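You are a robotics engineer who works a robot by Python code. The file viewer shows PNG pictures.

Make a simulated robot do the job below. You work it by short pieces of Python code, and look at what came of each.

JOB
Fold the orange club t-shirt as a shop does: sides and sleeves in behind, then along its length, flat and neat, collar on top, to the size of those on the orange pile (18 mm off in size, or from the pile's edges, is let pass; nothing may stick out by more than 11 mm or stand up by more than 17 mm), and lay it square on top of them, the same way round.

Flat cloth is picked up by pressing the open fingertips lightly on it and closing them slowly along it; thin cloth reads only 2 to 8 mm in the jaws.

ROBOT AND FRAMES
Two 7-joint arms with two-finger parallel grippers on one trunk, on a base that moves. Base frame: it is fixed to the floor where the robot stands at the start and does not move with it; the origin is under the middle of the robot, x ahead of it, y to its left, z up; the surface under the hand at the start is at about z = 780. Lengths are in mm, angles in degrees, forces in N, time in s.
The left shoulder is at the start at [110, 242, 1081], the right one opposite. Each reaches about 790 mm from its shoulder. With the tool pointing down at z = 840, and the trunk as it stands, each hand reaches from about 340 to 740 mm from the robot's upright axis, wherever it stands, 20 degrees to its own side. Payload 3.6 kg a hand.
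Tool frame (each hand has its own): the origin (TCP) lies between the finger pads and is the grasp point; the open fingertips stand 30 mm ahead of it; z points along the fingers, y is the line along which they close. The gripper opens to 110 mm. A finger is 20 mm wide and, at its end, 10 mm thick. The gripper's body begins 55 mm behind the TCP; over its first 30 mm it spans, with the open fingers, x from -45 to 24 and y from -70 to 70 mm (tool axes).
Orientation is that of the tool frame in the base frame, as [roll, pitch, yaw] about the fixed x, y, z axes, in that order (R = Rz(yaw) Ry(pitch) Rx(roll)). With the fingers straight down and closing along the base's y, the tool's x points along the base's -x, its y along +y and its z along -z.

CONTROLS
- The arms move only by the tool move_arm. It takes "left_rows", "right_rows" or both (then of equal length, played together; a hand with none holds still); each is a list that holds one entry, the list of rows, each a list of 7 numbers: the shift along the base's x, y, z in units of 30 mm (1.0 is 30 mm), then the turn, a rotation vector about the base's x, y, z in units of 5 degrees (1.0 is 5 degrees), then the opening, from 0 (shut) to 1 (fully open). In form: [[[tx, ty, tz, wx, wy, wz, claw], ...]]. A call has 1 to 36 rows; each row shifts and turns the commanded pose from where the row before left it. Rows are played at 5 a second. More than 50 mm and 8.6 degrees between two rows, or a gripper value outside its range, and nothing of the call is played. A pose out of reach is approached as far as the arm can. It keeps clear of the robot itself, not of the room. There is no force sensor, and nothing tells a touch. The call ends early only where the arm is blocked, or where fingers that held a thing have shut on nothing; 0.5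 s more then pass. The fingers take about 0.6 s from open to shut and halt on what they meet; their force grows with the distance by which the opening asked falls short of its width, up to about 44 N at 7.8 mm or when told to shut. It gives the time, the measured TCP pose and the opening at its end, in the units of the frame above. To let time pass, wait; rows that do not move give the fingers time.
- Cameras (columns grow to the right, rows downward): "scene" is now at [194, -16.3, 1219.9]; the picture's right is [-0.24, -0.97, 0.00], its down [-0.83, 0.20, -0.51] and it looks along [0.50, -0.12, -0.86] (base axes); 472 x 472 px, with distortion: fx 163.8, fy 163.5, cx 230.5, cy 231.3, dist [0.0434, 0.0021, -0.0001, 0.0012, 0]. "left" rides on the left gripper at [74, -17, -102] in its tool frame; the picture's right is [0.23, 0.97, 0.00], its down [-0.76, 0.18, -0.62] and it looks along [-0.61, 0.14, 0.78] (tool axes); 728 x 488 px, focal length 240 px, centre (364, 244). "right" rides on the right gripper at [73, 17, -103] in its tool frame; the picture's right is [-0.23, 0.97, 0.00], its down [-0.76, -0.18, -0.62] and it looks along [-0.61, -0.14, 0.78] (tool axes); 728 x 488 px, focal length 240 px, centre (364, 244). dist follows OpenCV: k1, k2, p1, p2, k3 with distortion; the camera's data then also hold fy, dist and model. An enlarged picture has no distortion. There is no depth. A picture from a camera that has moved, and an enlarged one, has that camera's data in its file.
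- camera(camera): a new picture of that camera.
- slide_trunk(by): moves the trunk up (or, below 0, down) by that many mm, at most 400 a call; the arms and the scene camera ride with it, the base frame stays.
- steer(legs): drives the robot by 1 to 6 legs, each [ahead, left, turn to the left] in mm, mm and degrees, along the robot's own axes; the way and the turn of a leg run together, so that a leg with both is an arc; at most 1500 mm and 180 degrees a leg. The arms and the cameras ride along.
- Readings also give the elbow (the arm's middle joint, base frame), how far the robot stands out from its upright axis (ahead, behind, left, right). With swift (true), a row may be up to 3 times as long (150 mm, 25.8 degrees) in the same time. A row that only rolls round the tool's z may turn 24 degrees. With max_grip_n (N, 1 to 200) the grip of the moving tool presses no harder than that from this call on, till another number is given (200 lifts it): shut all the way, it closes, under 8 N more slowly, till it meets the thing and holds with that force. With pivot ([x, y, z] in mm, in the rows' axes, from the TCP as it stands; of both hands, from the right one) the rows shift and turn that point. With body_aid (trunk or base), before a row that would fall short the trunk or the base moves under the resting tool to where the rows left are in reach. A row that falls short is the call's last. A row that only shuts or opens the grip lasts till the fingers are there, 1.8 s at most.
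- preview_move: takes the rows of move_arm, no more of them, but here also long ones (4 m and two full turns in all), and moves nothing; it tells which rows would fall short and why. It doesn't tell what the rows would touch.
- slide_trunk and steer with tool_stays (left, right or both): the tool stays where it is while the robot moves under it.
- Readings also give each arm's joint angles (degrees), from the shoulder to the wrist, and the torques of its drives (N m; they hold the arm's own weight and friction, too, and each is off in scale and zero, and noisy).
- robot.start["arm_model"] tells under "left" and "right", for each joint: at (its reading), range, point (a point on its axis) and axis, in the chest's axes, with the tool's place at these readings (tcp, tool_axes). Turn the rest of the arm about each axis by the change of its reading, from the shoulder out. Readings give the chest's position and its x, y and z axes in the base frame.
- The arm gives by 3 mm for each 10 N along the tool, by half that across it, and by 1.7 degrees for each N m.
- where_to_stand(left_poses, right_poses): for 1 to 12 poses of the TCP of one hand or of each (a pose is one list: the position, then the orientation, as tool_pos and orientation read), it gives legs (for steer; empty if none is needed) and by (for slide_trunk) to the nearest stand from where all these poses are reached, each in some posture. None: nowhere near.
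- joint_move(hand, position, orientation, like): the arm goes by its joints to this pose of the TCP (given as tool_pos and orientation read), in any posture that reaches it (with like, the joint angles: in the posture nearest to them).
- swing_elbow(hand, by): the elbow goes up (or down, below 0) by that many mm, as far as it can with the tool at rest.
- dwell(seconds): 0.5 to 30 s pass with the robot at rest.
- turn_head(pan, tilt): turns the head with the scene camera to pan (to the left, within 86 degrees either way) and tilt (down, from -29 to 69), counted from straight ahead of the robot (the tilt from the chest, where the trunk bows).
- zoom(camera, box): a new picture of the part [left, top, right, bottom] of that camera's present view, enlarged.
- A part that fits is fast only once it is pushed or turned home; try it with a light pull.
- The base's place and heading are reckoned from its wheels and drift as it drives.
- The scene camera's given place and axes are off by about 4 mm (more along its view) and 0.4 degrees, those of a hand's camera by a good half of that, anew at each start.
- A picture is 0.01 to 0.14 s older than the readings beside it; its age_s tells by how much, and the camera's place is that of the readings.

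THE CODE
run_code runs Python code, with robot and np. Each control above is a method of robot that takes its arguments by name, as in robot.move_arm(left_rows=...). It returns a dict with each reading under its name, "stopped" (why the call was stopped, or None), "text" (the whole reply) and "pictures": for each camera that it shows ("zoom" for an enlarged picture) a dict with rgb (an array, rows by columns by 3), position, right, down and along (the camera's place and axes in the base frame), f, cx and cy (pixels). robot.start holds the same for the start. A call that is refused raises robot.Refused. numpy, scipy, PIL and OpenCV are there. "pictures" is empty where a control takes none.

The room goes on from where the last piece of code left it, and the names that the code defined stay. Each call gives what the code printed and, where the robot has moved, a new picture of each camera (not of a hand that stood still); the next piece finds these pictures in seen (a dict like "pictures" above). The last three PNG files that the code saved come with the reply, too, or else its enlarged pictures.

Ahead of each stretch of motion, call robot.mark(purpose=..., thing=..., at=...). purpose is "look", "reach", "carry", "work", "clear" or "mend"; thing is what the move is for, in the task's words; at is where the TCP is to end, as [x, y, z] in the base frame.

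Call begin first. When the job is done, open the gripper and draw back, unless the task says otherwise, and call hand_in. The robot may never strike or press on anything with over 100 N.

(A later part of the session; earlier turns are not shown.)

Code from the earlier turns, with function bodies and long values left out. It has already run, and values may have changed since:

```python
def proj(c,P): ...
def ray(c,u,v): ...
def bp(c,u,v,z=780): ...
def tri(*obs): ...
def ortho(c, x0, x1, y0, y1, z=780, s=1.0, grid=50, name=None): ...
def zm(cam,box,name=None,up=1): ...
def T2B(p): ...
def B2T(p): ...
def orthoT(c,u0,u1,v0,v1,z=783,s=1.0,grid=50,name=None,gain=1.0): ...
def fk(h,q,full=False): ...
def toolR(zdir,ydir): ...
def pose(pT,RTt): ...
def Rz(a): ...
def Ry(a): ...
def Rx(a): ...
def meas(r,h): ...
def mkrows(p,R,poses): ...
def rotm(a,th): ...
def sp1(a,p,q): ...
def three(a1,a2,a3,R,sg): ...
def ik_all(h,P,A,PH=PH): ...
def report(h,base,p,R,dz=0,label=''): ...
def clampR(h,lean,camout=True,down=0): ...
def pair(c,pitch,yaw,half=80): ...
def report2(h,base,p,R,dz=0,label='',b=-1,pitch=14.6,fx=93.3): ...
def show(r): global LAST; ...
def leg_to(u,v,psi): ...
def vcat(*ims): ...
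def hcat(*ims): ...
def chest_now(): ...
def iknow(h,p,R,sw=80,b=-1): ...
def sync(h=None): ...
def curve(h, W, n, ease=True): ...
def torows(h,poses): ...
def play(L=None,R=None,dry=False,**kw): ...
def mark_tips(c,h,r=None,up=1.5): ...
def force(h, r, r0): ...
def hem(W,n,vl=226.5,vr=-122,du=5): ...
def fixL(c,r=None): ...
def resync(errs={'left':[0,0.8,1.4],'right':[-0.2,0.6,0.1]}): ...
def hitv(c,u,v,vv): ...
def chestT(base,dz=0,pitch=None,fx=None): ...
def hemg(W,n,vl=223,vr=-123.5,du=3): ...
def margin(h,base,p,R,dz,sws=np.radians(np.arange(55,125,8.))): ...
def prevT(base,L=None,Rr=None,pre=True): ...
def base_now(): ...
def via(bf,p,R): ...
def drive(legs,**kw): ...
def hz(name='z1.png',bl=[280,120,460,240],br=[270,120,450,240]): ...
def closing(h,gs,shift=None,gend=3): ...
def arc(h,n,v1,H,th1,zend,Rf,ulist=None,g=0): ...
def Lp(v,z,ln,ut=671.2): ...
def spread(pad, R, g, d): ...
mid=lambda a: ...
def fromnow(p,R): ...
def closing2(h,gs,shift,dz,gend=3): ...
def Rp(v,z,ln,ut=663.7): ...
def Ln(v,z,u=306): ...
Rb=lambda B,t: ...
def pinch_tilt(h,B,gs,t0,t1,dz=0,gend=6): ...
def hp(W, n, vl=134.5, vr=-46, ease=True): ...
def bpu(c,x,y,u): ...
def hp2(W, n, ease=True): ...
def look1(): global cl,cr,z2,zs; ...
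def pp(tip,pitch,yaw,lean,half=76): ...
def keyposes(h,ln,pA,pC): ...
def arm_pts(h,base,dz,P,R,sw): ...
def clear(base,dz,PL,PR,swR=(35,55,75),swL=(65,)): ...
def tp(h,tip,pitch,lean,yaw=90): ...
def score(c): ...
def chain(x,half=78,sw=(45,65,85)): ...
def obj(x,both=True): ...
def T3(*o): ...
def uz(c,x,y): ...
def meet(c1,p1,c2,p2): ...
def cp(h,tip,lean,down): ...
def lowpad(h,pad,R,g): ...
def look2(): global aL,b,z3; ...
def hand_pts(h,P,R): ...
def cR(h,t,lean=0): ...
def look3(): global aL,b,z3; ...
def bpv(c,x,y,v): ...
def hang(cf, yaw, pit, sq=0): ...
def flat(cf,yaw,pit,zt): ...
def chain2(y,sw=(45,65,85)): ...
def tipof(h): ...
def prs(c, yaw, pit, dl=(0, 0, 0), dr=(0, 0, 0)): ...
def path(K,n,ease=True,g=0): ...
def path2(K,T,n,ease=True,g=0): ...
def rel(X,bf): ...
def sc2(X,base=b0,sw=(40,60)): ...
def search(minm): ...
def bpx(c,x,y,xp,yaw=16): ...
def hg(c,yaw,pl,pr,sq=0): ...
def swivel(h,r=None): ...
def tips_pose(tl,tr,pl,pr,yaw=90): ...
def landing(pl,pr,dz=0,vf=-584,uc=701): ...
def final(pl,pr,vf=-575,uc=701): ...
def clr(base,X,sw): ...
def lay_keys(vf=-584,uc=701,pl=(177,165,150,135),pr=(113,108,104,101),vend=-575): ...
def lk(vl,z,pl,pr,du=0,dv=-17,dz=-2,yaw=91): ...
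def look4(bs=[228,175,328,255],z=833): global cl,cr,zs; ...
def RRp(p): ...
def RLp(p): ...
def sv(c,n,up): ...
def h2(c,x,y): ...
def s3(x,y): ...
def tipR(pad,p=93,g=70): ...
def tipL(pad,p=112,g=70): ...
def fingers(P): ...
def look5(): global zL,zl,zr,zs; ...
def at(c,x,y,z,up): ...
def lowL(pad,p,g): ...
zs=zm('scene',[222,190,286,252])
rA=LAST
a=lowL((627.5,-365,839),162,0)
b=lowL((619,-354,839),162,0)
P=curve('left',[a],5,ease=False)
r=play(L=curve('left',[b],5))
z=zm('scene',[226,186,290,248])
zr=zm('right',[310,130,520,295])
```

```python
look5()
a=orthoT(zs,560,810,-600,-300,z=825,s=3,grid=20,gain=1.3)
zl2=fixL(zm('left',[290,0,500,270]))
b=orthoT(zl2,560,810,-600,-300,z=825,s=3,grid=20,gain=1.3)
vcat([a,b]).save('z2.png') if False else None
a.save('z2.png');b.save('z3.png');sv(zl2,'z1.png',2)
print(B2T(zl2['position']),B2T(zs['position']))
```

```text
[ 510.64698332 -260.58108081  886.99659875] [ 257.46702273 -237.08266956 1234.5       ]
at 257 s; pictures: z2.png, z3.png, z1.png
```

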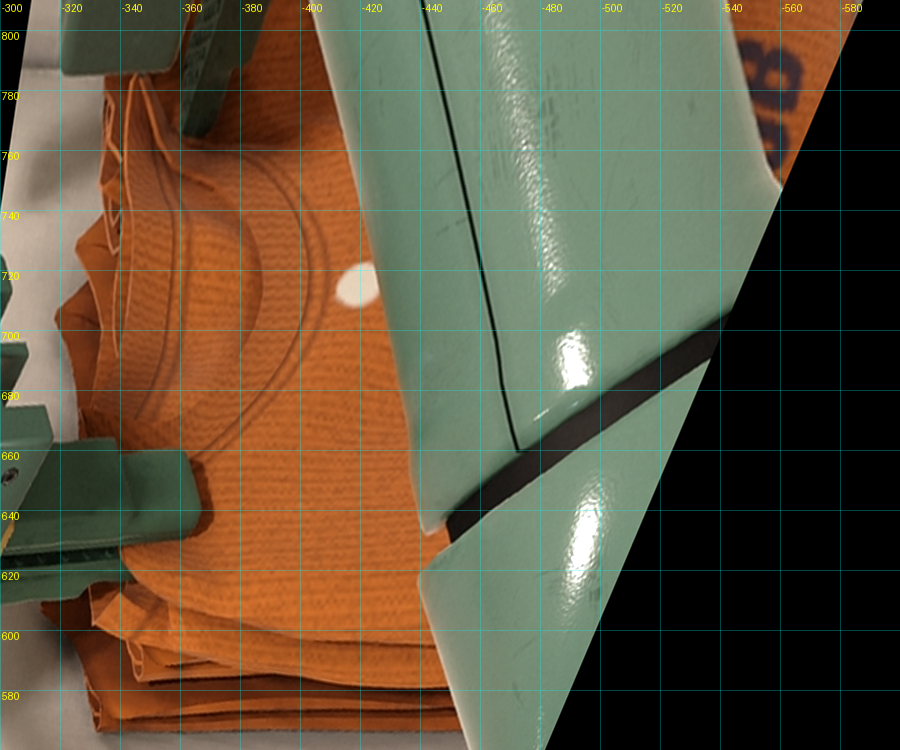

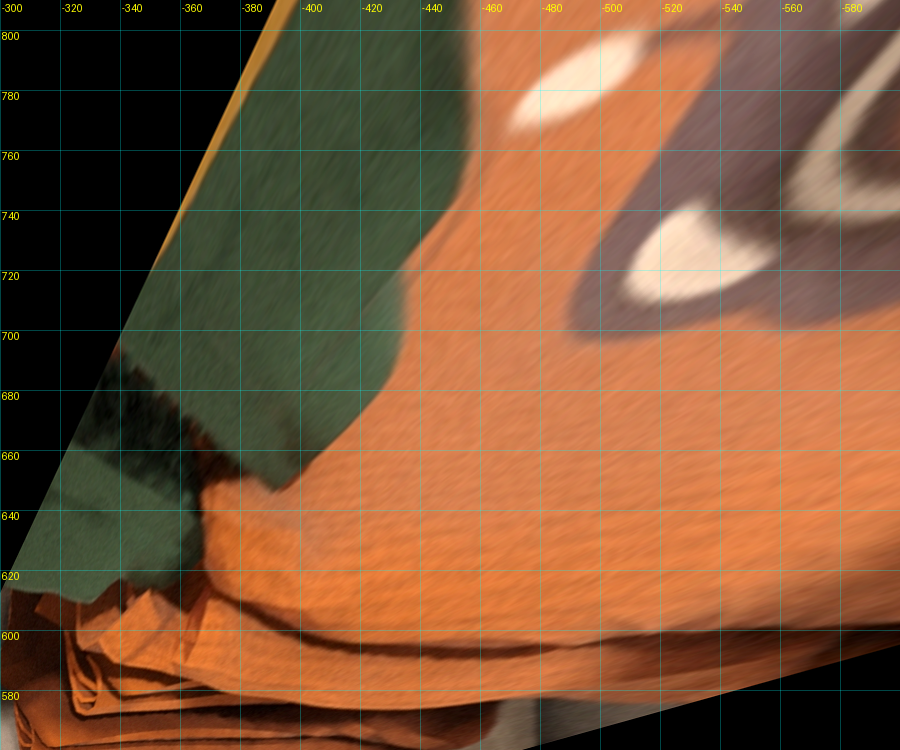

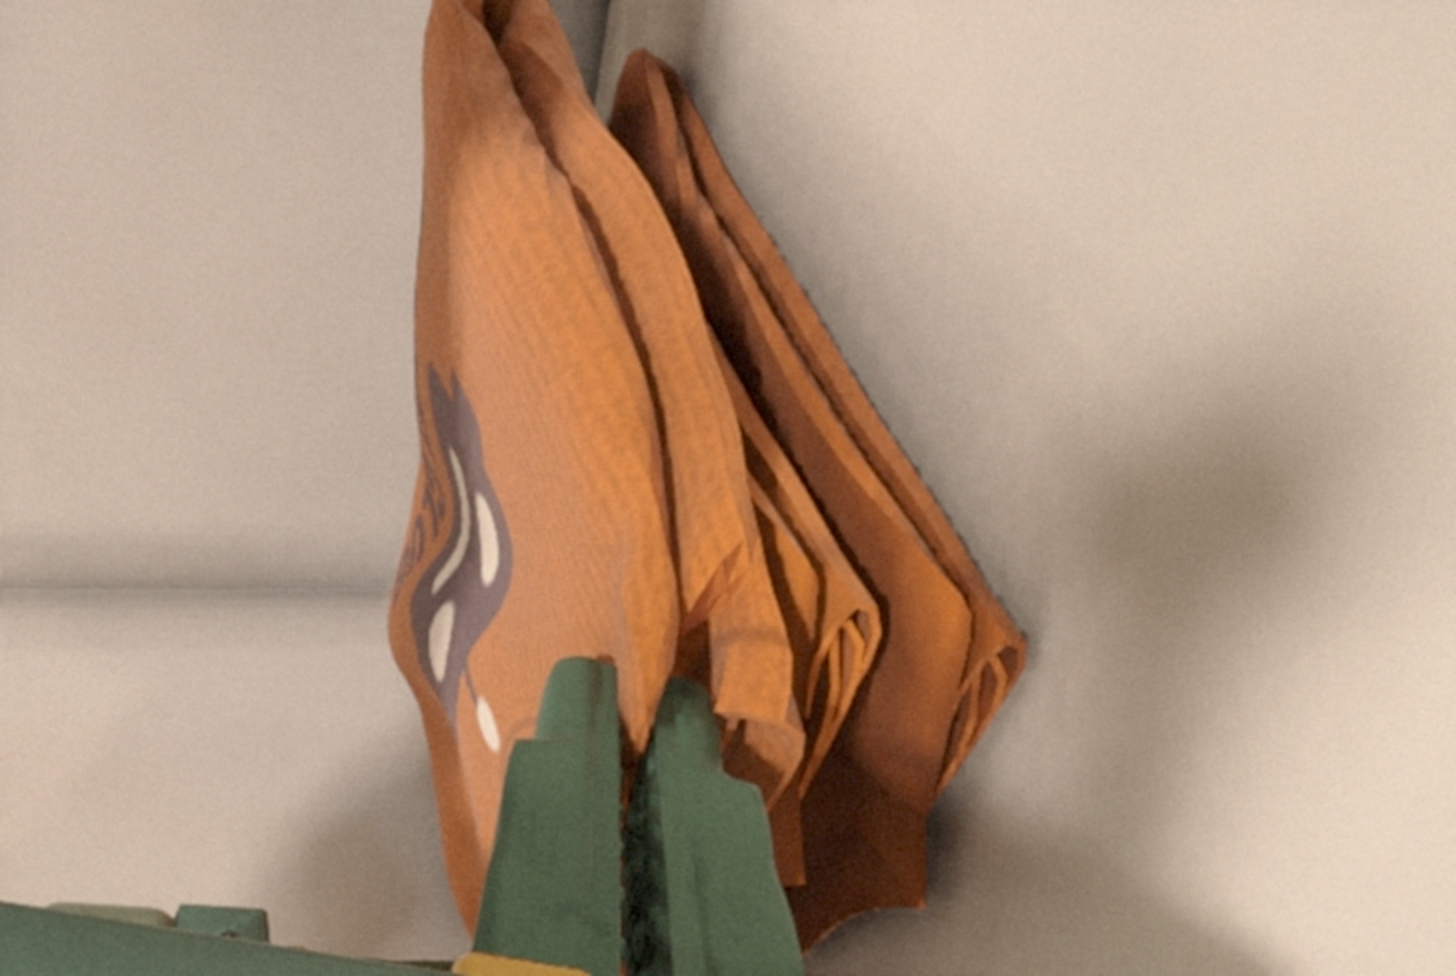

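```python
zr2=zm('right',[330,20,728,340]);sv(zr2,'z1.png',2)
orthoT(zr2,680,830,-620,-300,z=835,s=4,grid=20,gain=1.5,name='z2.png')
print(B2T(zr2['position']))
cs=robot.camera(camera='right')['pictures']['right'];sv(cs,'z3.png',1.6)
```

```text
[ 779.25899264 -328.74700361  981.        ]
at 257 s; pictures: z1.png, z2.png, z3.png
```

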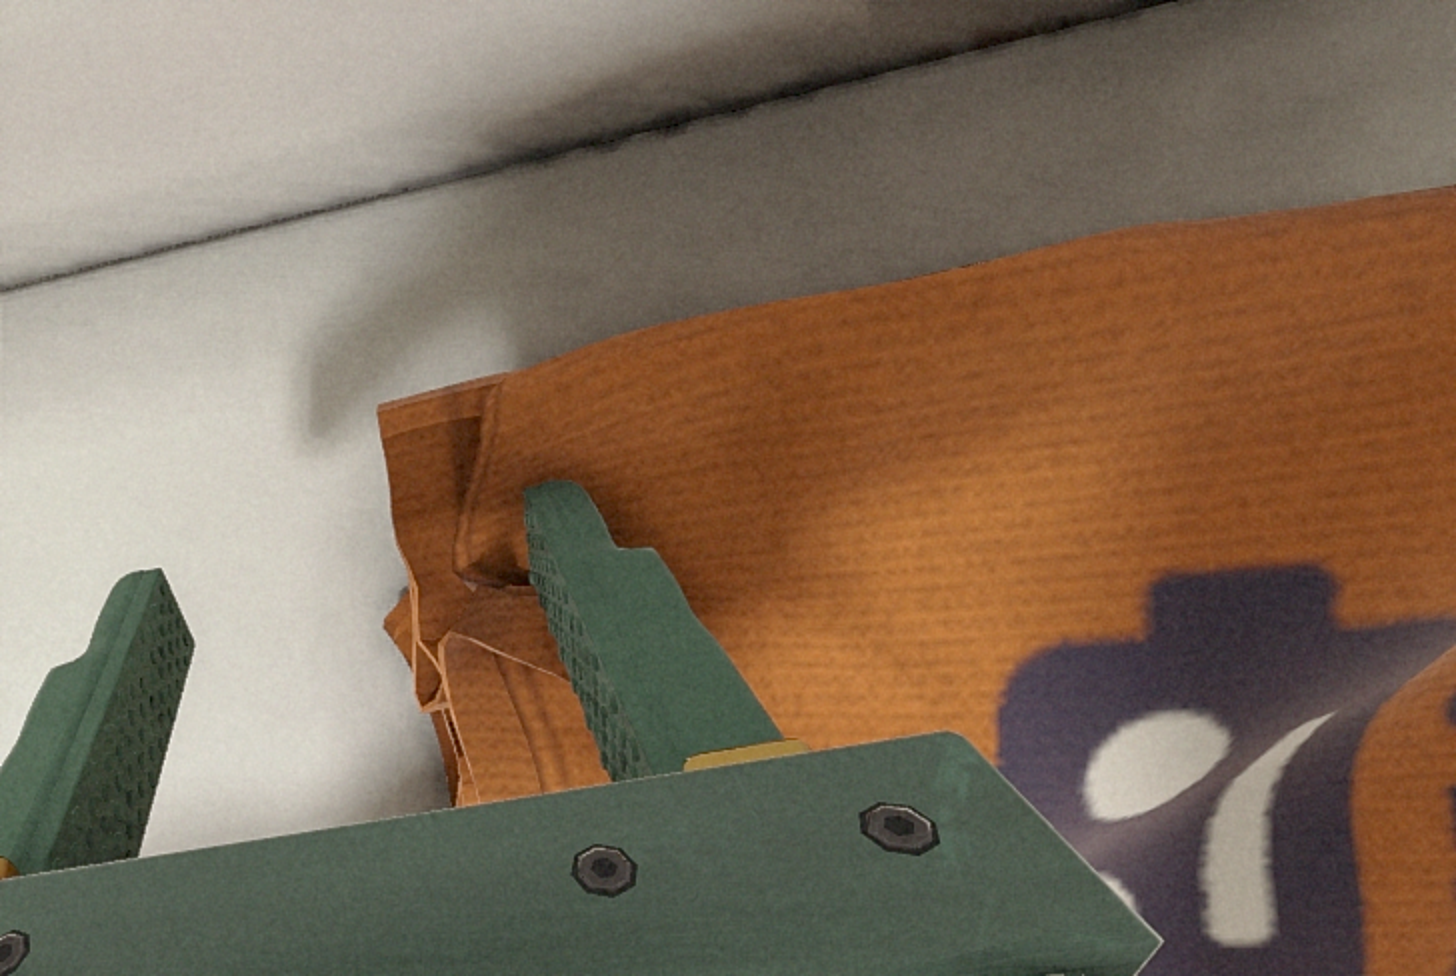

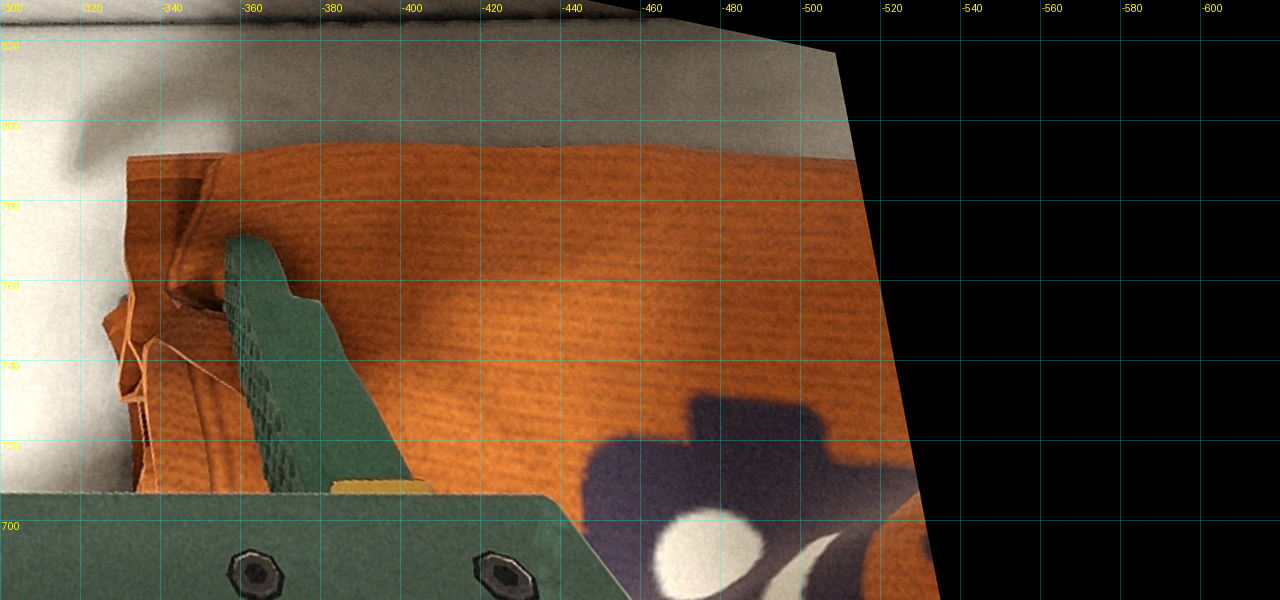

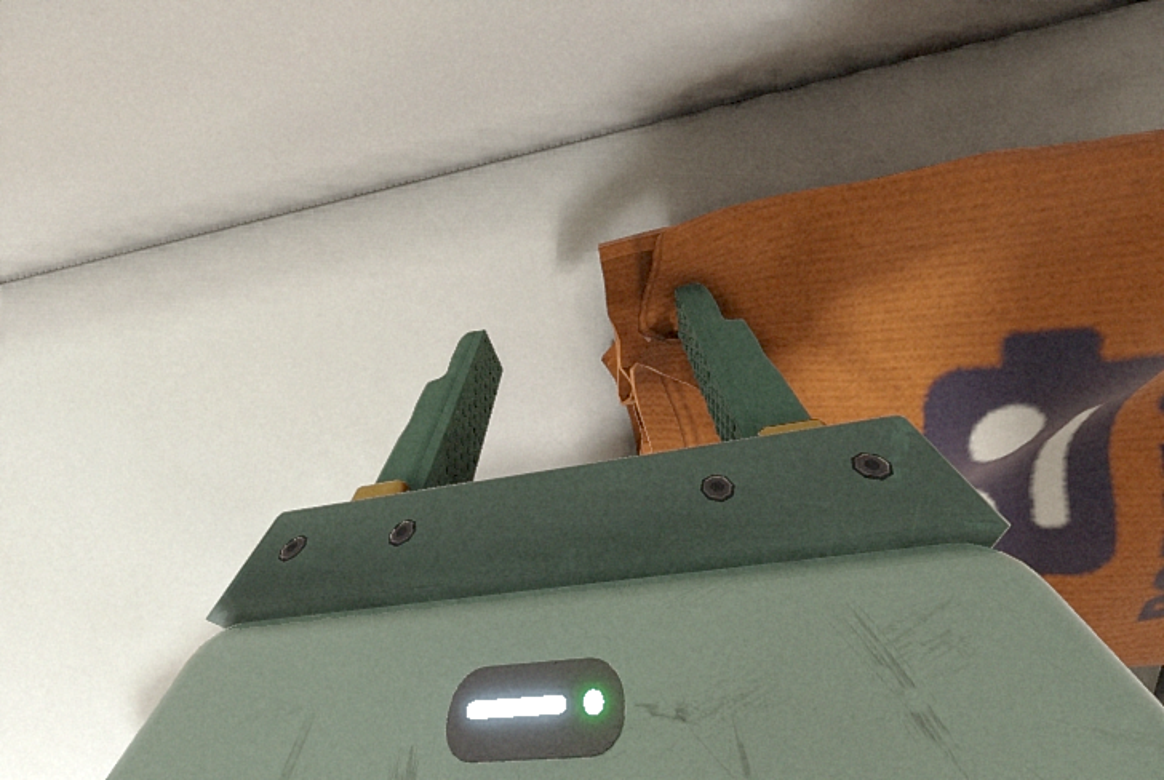

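```python
a=tipR((762.5,-354.5,831));b=tipR((760,-346,831))
robot.mark(purpose='mend',thing='orange club t-shirt',at=T2B(b[0]).round().tolist())
r=play(R=curve('right',[a+(0.3,),b+(1,)],7))
print('F',force('left',r,rA),force('right',r,rA))
zr2=zm('right',[330,20,728,440]);sv(zr2,'z1.png',2)
zl2=fixL(zm('left',[290,0,500,270]));sv(zl2,'z2.png',2)
z=zm('scene',[226,186,290,248]);sv(z,'z3.png',2.5)
```

```text
t 258.6 stopped None
left T [ 609.  -326.9  847.7] z [ 0.33 -0.9  -0.29] x [-0.94 -0.32 -0.1 ] g 3.6 q [69.9, 24.8, -77.6, 95.8, 59.4, -19.1, 93.1] el [429. 109. 919.]
right T [ 749.  -311.3  857.1] z [ 0.38 -0.05 -0.92] x [0.92 0.04 0.38] g 70.3 q [76.2, -4.6, -37.3, 57.2, 55.3, -113.0, -115.0] el [ 433. -439.  955.]
base T [  53.8 -219.6] -3.5 chest [ 142.9 -221.9 1086.7] pitch -14.6 out [750.0, 300.0, 420.0, 300.0]
 err left [-0.6  2.8  0.8] [-0.3 -0.2 -0.2] tq [13.38, -0.8, 7.18, 4.1, 0.02, 0.66, 0.0]
 err right [ 1.1 -1.5  0.3] [-0.4 -0.   0.1] tq [15.56, -3.29, 2.26, 5.12, 0.47, 0.5, 0.13]
F [0.2 0.5 0.4] [ 0.7 -2.3  3.5]
at 259 s; pictures: scene, right, z1.png, z2.png, z3.png
```

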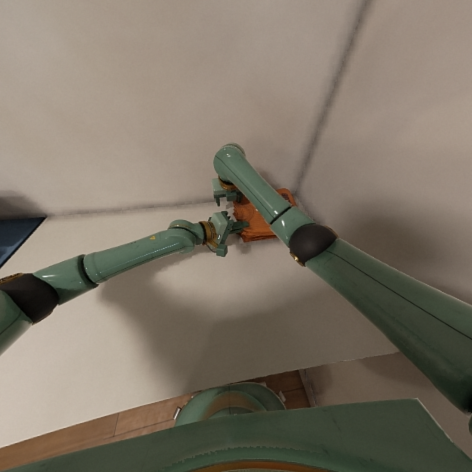

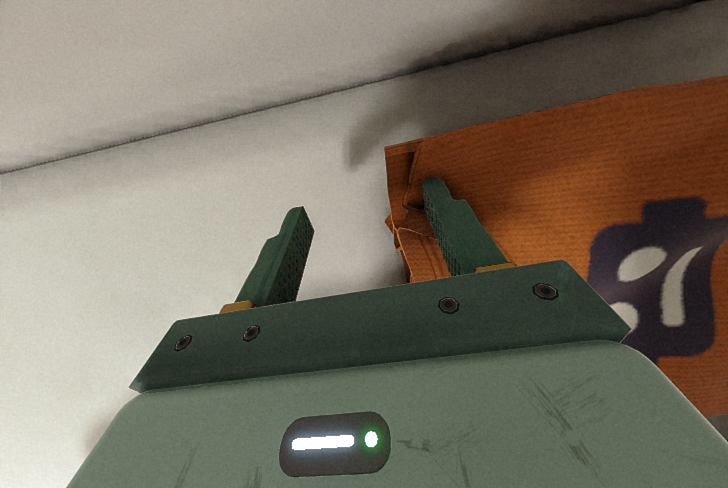

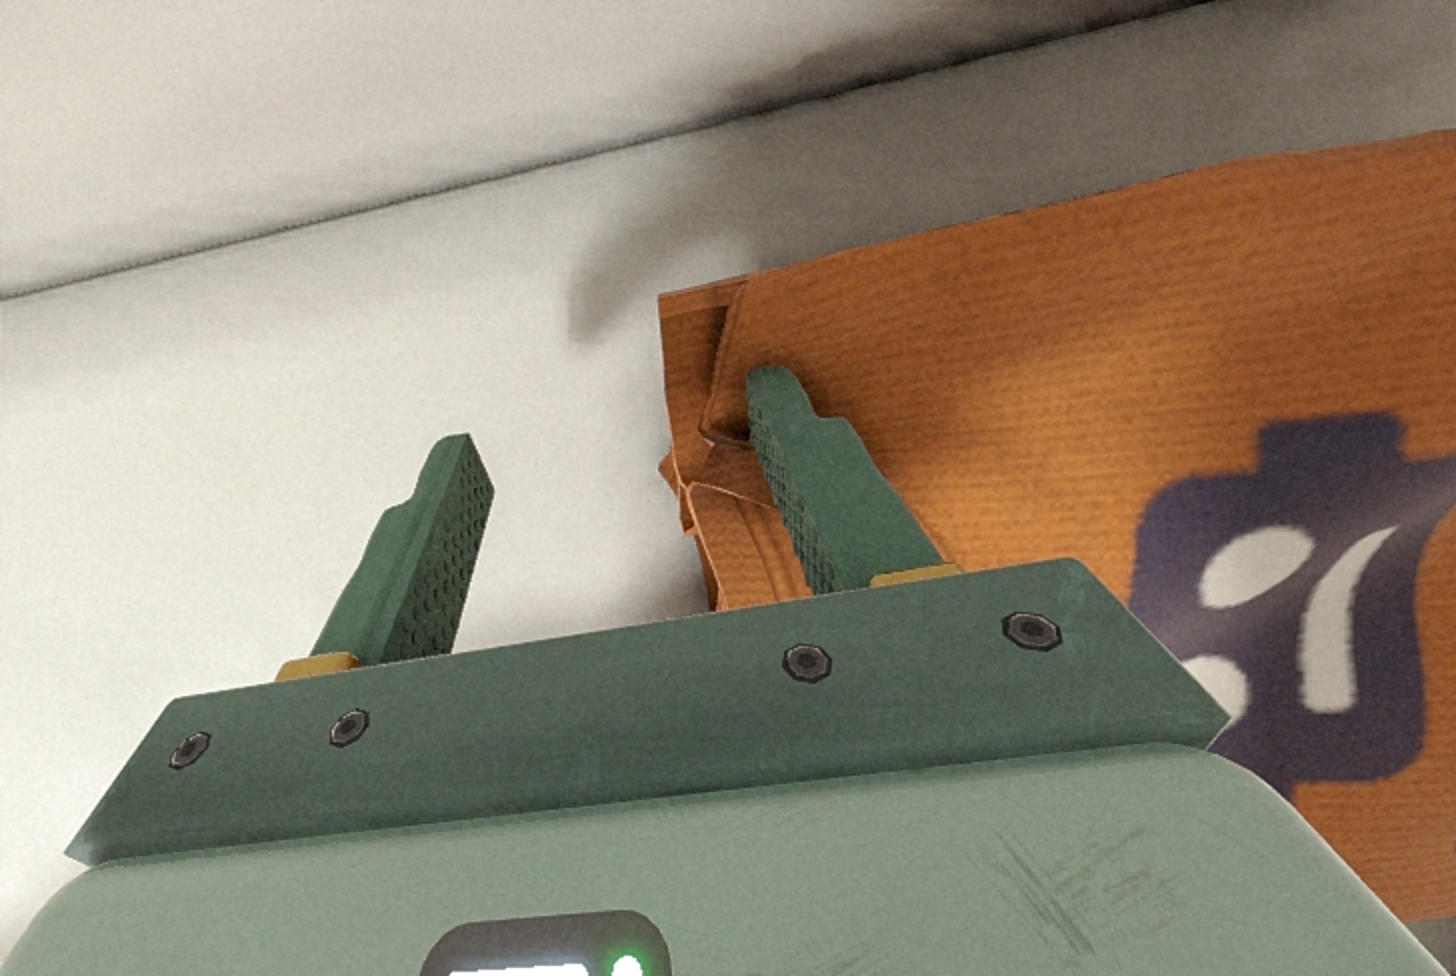

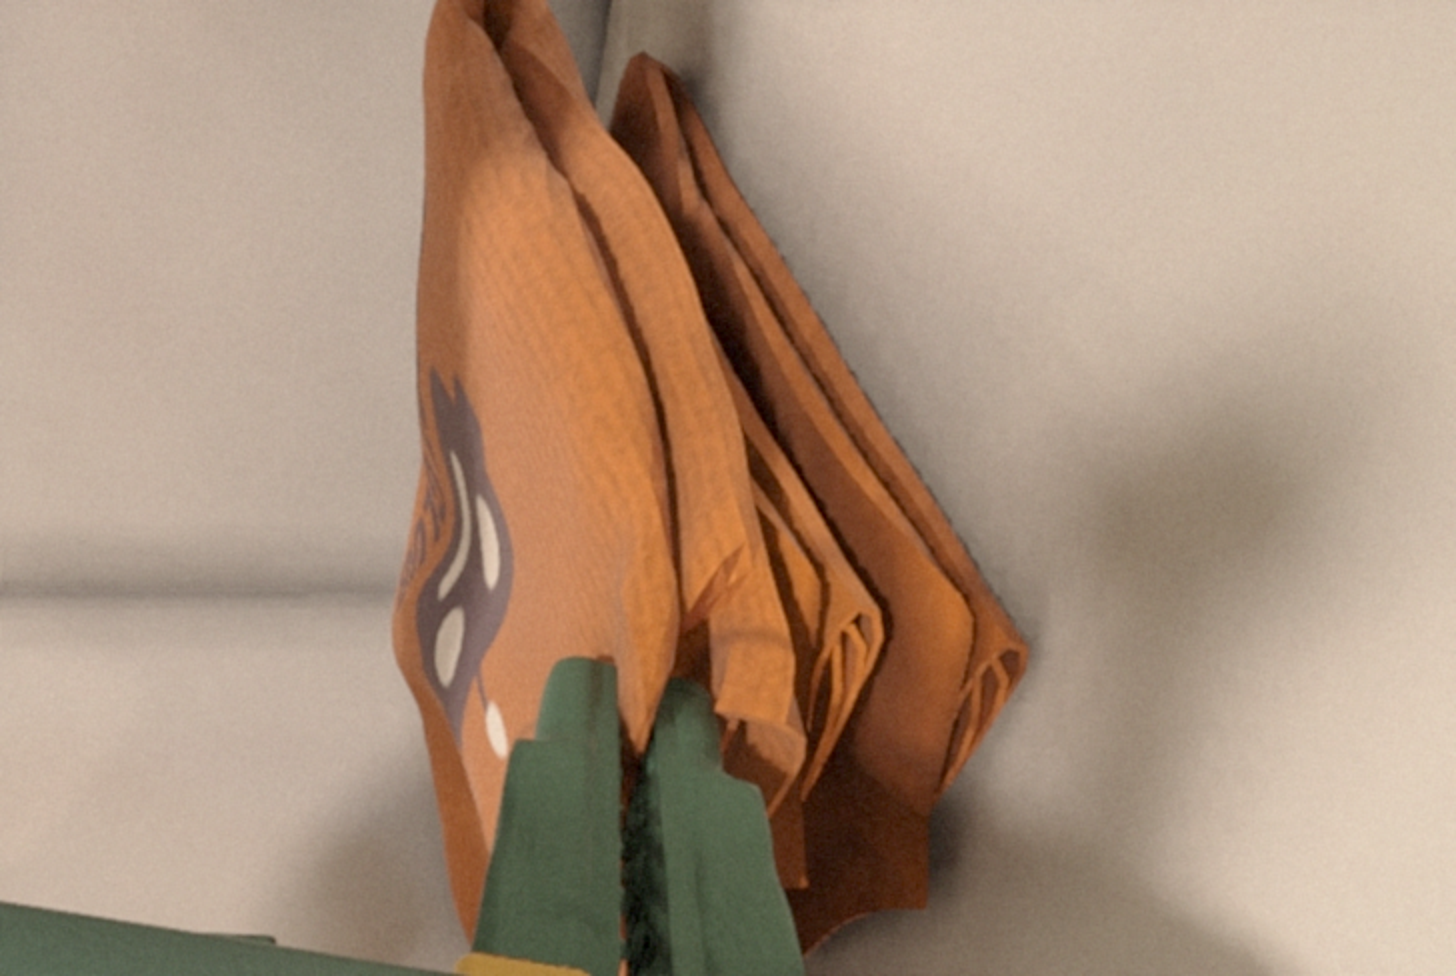

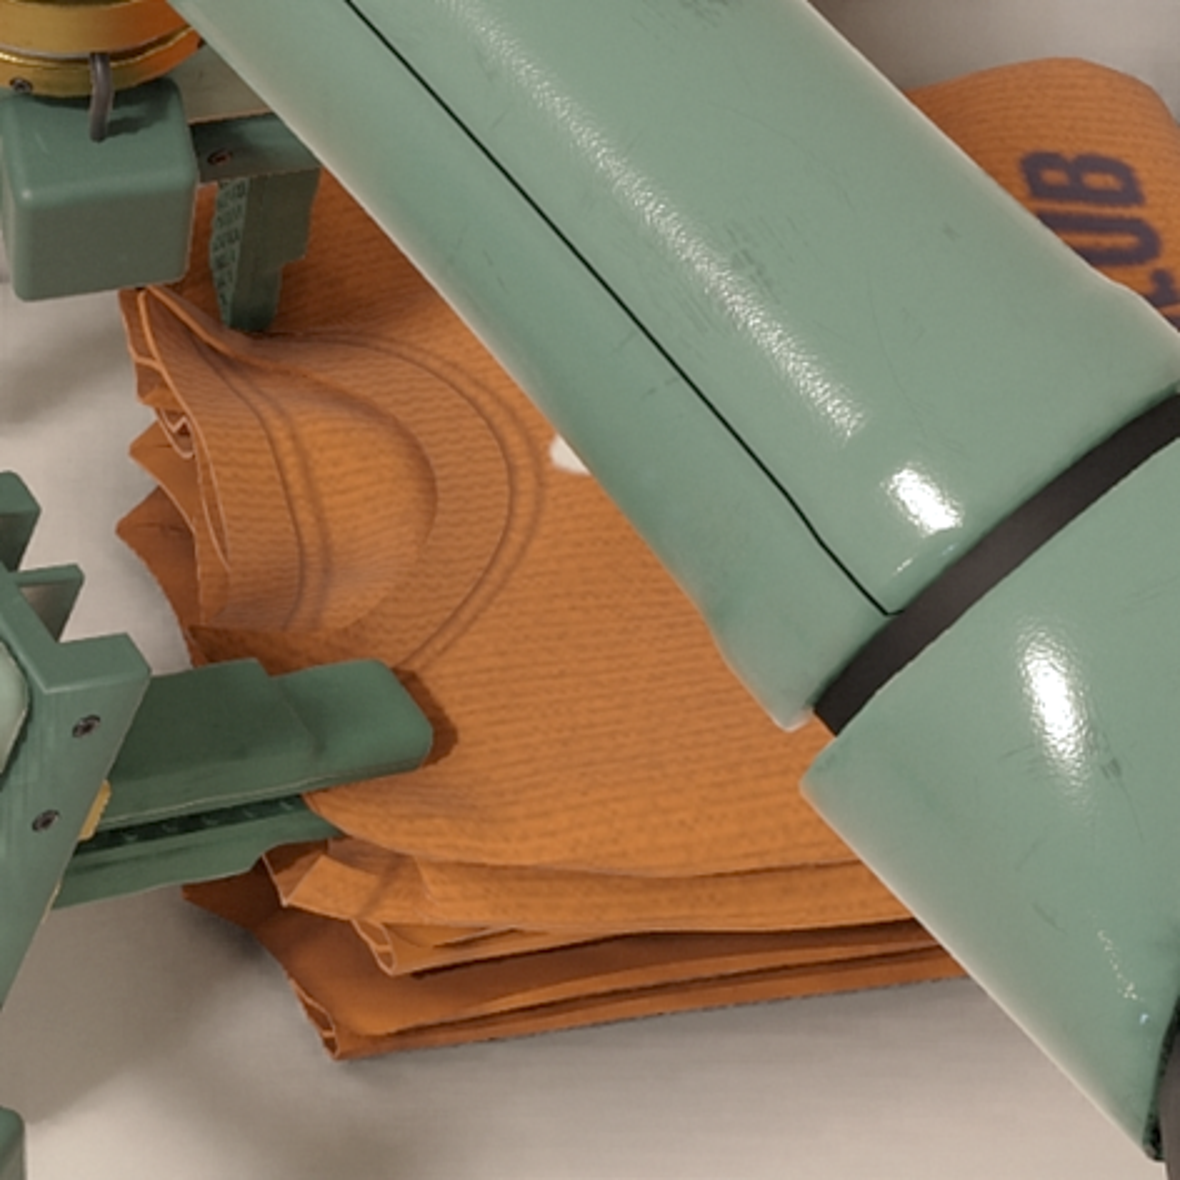

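```python
zl3=fixL(zm('left',[290,0,420,90]));sv(zl3,'z1.png',2)
zl4=fixL(zm('left',[280,80,400,220]));sv(zl4,'z2.png',2.4)
zr4=zm('right',[560,170,728,440]);sv(zr4,'z3.png',2.4)
print(zl3['rgb'].shape,zl4['rgb'].shape,zr4['rgb'].shape)
```

```text
(488, 728, 3) (488, 728, 3) (488, 728, 3)
at 259 s; pictures: z1.png, z2.png, z3.png
```

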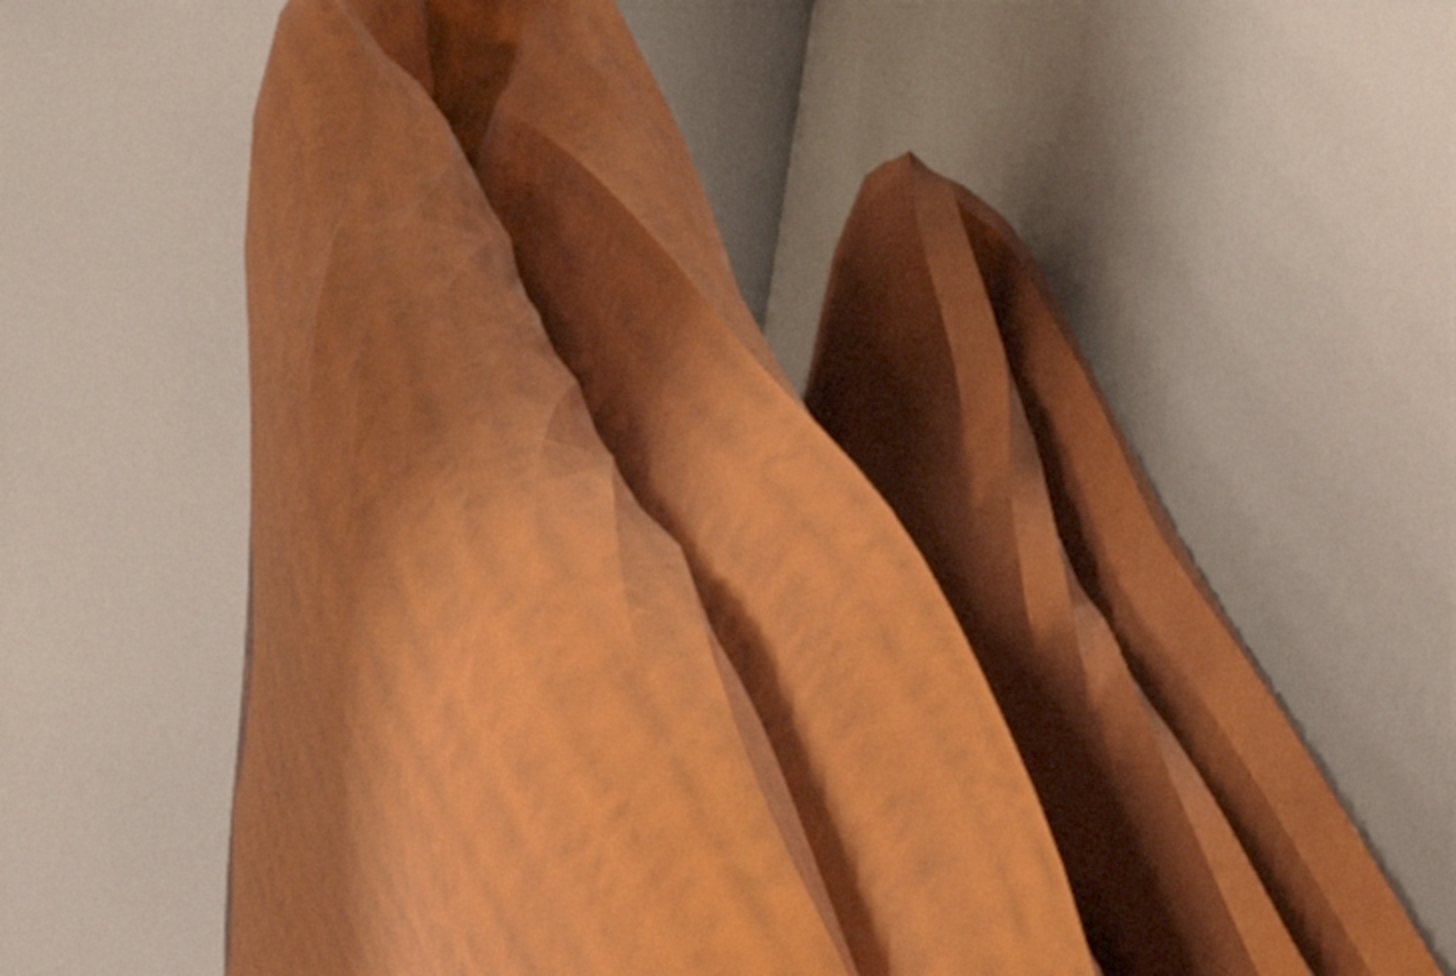

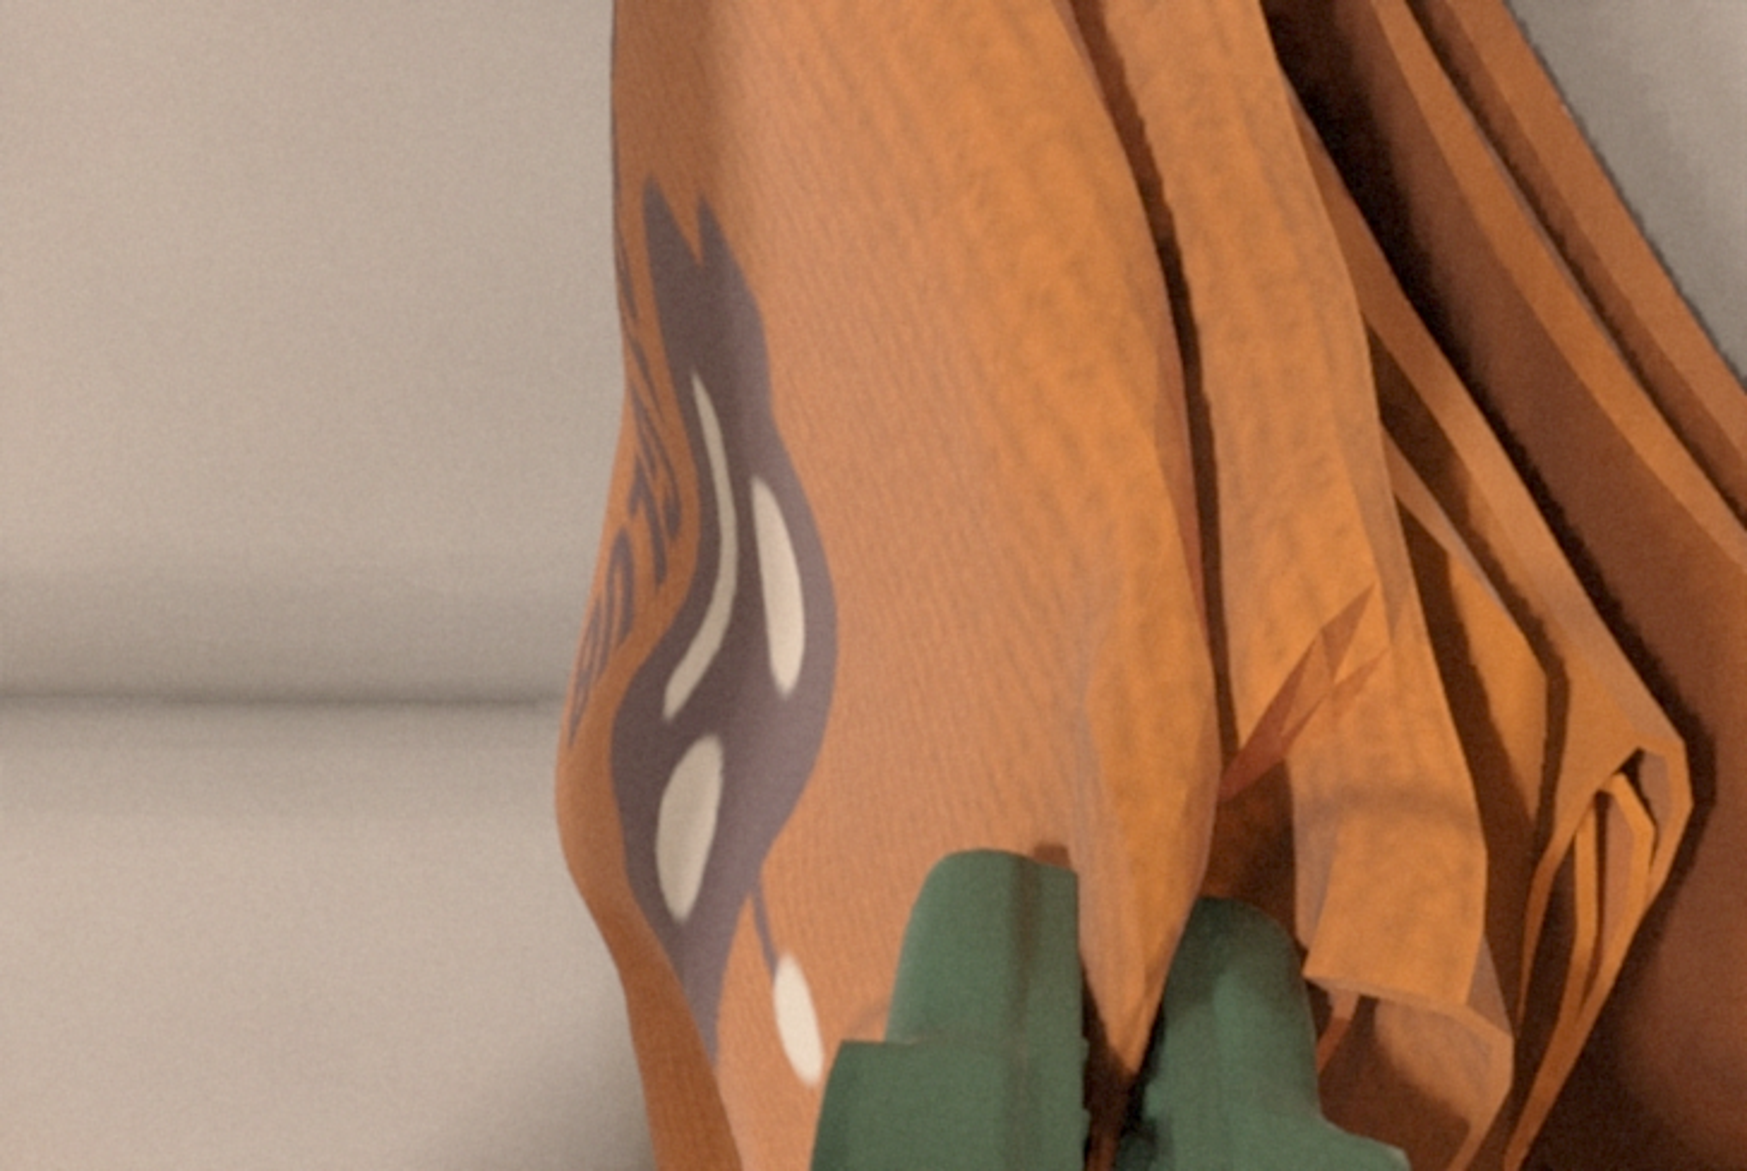

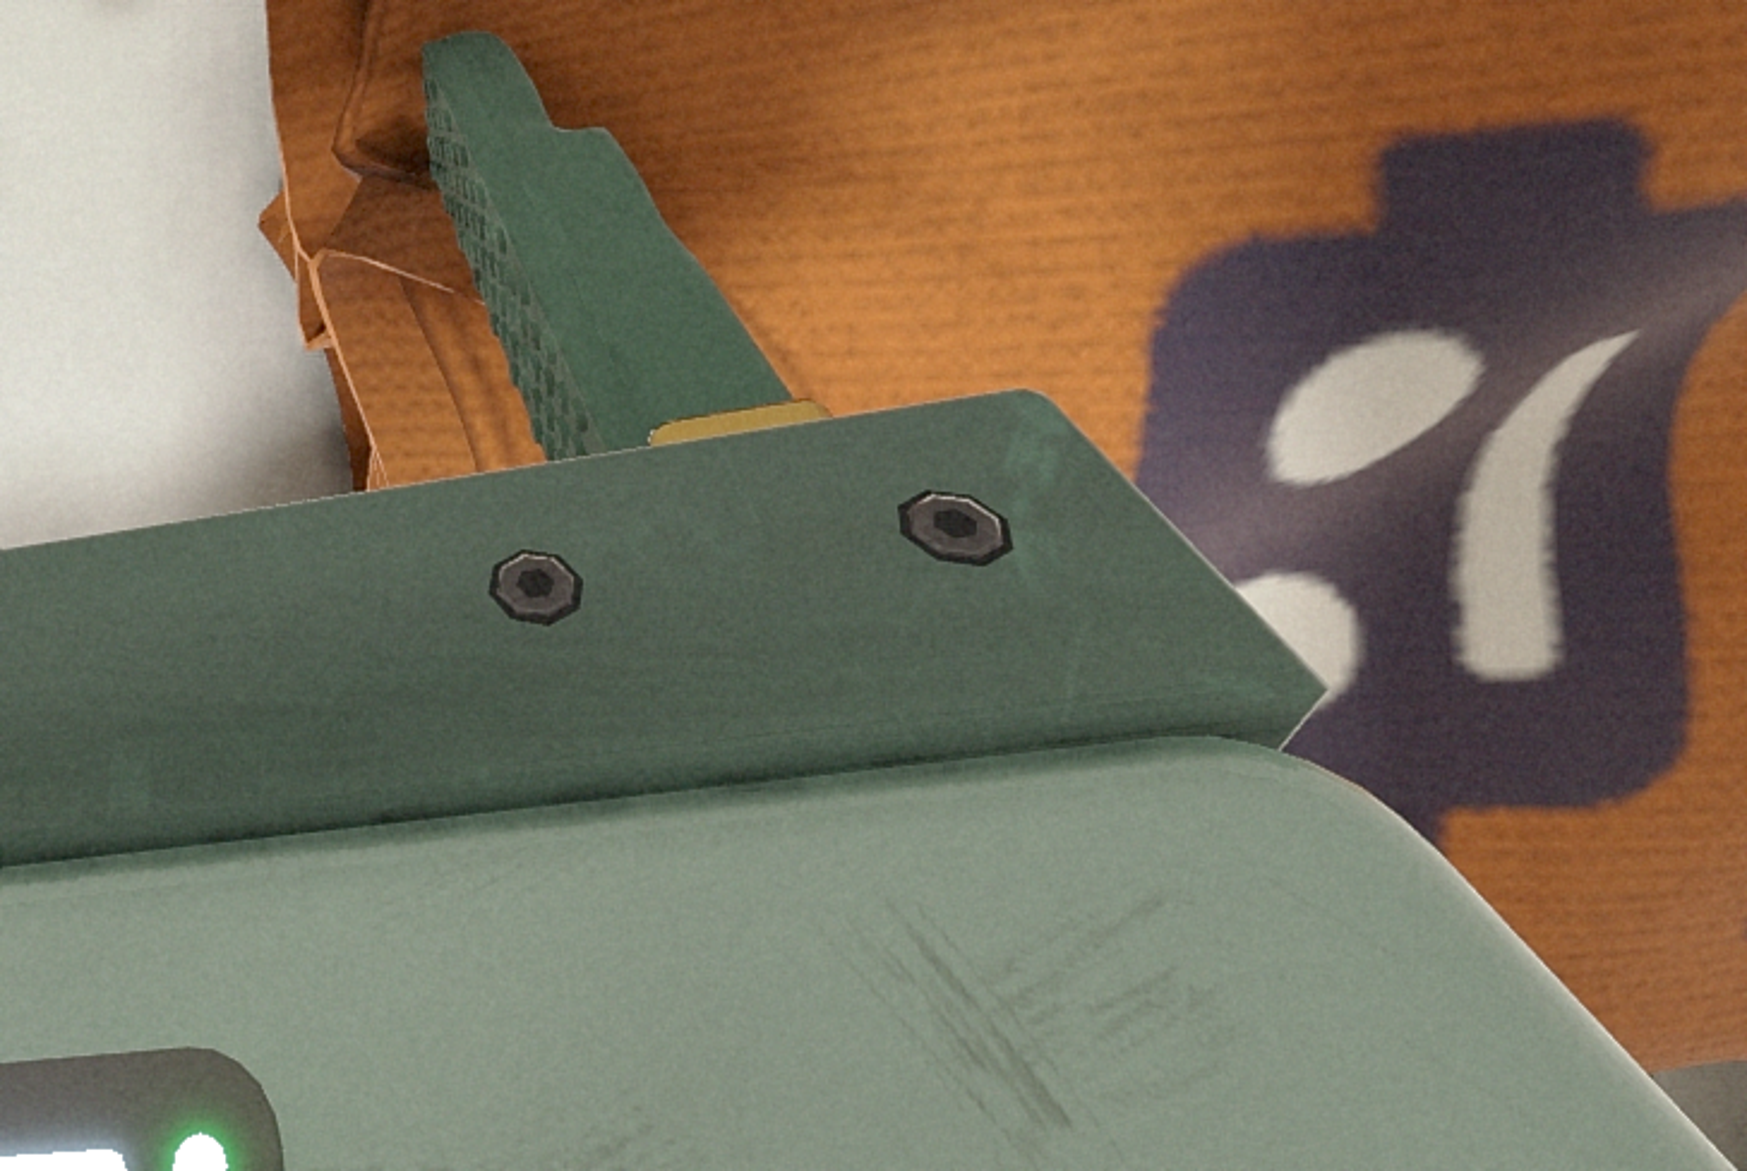

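```python
def azel(c,x,y,up):
    P=B2T(bp(c,x/up,y/up,700))-B2T(c['position'])
    return np.round([P[0]/-P[1],P[2]/-P[1]],3)
C=B2T(zl3['position']);print(C)
for n,p in dict(pilecorner=(910,152),pile_low=(1030,260),mine_top=(285,5),mine_gap=(470,0),mine_low=(625,0),mine_sil=(247,250),wallfoot=(810,0),wallfoot2=(765,310),hemedge=(810,410),hemedge2=(900,530),hem3=(1090,970),topedge=(610,455)).items():
    a=azel(zl3,*p,2)
    print(n,a,[ (v,round(C[0]+a[0]*(C[1]-v)),round(C[2]+a[1]*(C[1]-v))) for v in (-500,-540,-570)])
u=2.4
print('mouth far',T3((zl4,668/u,718/u),(zr4,1632/u,335/u)))
print('mouth near',T3((zl4,697/u,372/u),(zr4,1510/u,680/u)))
print('eye far',T3((zl4,690/u,828/u),(zr4,1372/u,405/u)))
print('head near corner',T3((zl4,652/u,180/u),(zr4,1665/u,785/u)))
print('near edge',at(zr4,1700,1066,835,u),at(zr4,1700,1066,825,u))
```

```text
[ 510.2226347  -260.9126351   887.49659875]
pilecorner [ 0.259 -0.323] [(-500, 572, 810), (-540, 583, 797), (-570, 590, 788)]
pile_low [ 0.278 -0.367] [(-500, 577, 800), (-540, 588, 785), (-570, 596, 774)]
mine_top [ 0.257 -0.137] [(-500, 572, 855), (-540, 582, 849), (-570, 590, 845)]
mine_gap [ 0.248 -0.188] [(-500, 570, 843), (-540, 579, 835), (-570, 587, 829)]
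mine_low [ 0.241 -0.232] [(-500, 568, 832), (-540, 577, 823), (-570, 585, 816)]
mine_sil [ 0.312 -0.129] [(-500, 585, 857), (-540, 597, 851), (-570, 607, 848)]
wallfoot [ 0.232 -0.285] [(-500, 566, 819), (-540, 575, 808), (-570, 582, 799)]
wallfoot2 [ 0.303 -0.286] [(-500, 583, 819), (-540, 595, 808), (-570, 604, 799)]
hemedge [ 0.325 -0.306] [(-500, 588, 814), (-540, 601, 802), (-570, 611, 793)]
hemedge2 [ 0.352 -0.343] [(-500, 594, 805), (-540, 608, 792), (-570, 619, 781)]
hem3 [ 0.48  -0.454] [(-500, 625, 779), (-540, 644, 761), (-570, 659, 747)]
topedge [ 0.346 -0.244] [(-500, 593, 829), (-540, 607, 819), (-570, 617, 812)]
mouth far (array([ 708.4, -484.8,  850.9]), array([2.3, 2.3]))
mouth near (array([ 656.2, -483.2,  848.7]), array([0.4, 0.4]))
eye far (array([ 703.3, -457.4,  850.7]), array([1., 1.]))
head near corner (array([ 641.7, -497.5,  853.8]), array([1.5, 1.5]))
near edge [ 558.  -542.8  835. ] [ 542.9 -558.2  825. ]
at 259 s; pictures: none, as the robot has not moved
```

```python
a=lowL((617.5,-354.5,843),162,0);b=lowL((610.5,-355,843),162,0)
robot.mark(purpose='mend',thing='orange club t-shirt',at=T2B(b[0]).round().tolist())
r=play(L=curve('left',[a,b],6))
print('F',force('left',r,rA),force('right',r,rA))
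zr2=zm('right',[330,20,728,440]);sv(zr2,'z1.png',2)
zl2=fixL(zm('left',[290,0,500,270]));sv(zl2,'z2.png',2)
z=zm('scene',[226,186,290,248]);sv(z,'z3.png',2.5)
```

```text
t 260.3 stopped None
left T [ 600.6 -327.7  851.2] z [ 0.33 -0.9  -0.29] x [-0.94 -0.32 -0.1 ] g 3.6 q [68.0, 24.9, -75.4, 98.0, 57.1, -21.9, 95.4] el [423. 109. 912.]
right T [ 748.8 -311.   857.2] z [ 0.38 -0.05 -0.92] x [0.92 0.04 0.38] g 70.3 q [76.1, -4.6, -37.3, 57.3, 55.3, -113.1, -114.9] el [ 433. -439.  955.]
base T [  53.8 -219.6] -3.5 chest [ 142.9 -221.9 1086.7] pitch -14.6 out [750.0, 300.0, 420.0, 300.0]
 err left [-0.6  3.1  0.3] [-0.2 -0.1 -0.2] tq [13.37, -0.96, 7.1, 4.23, 0.09, 0.79, -0.02]
 err right [ 0.9 -1.2  0.4] [-0.4 -0.   0.1] tq [15.43, -3.34, 2.41, 5.01, 0.49, 0.44, 0.12]
F [0.6 0.6 0. ] [ 1.1 -2.1  3.5]
at 260 s; pictures: scene, left, z1.png, z2.png, z3.png
```

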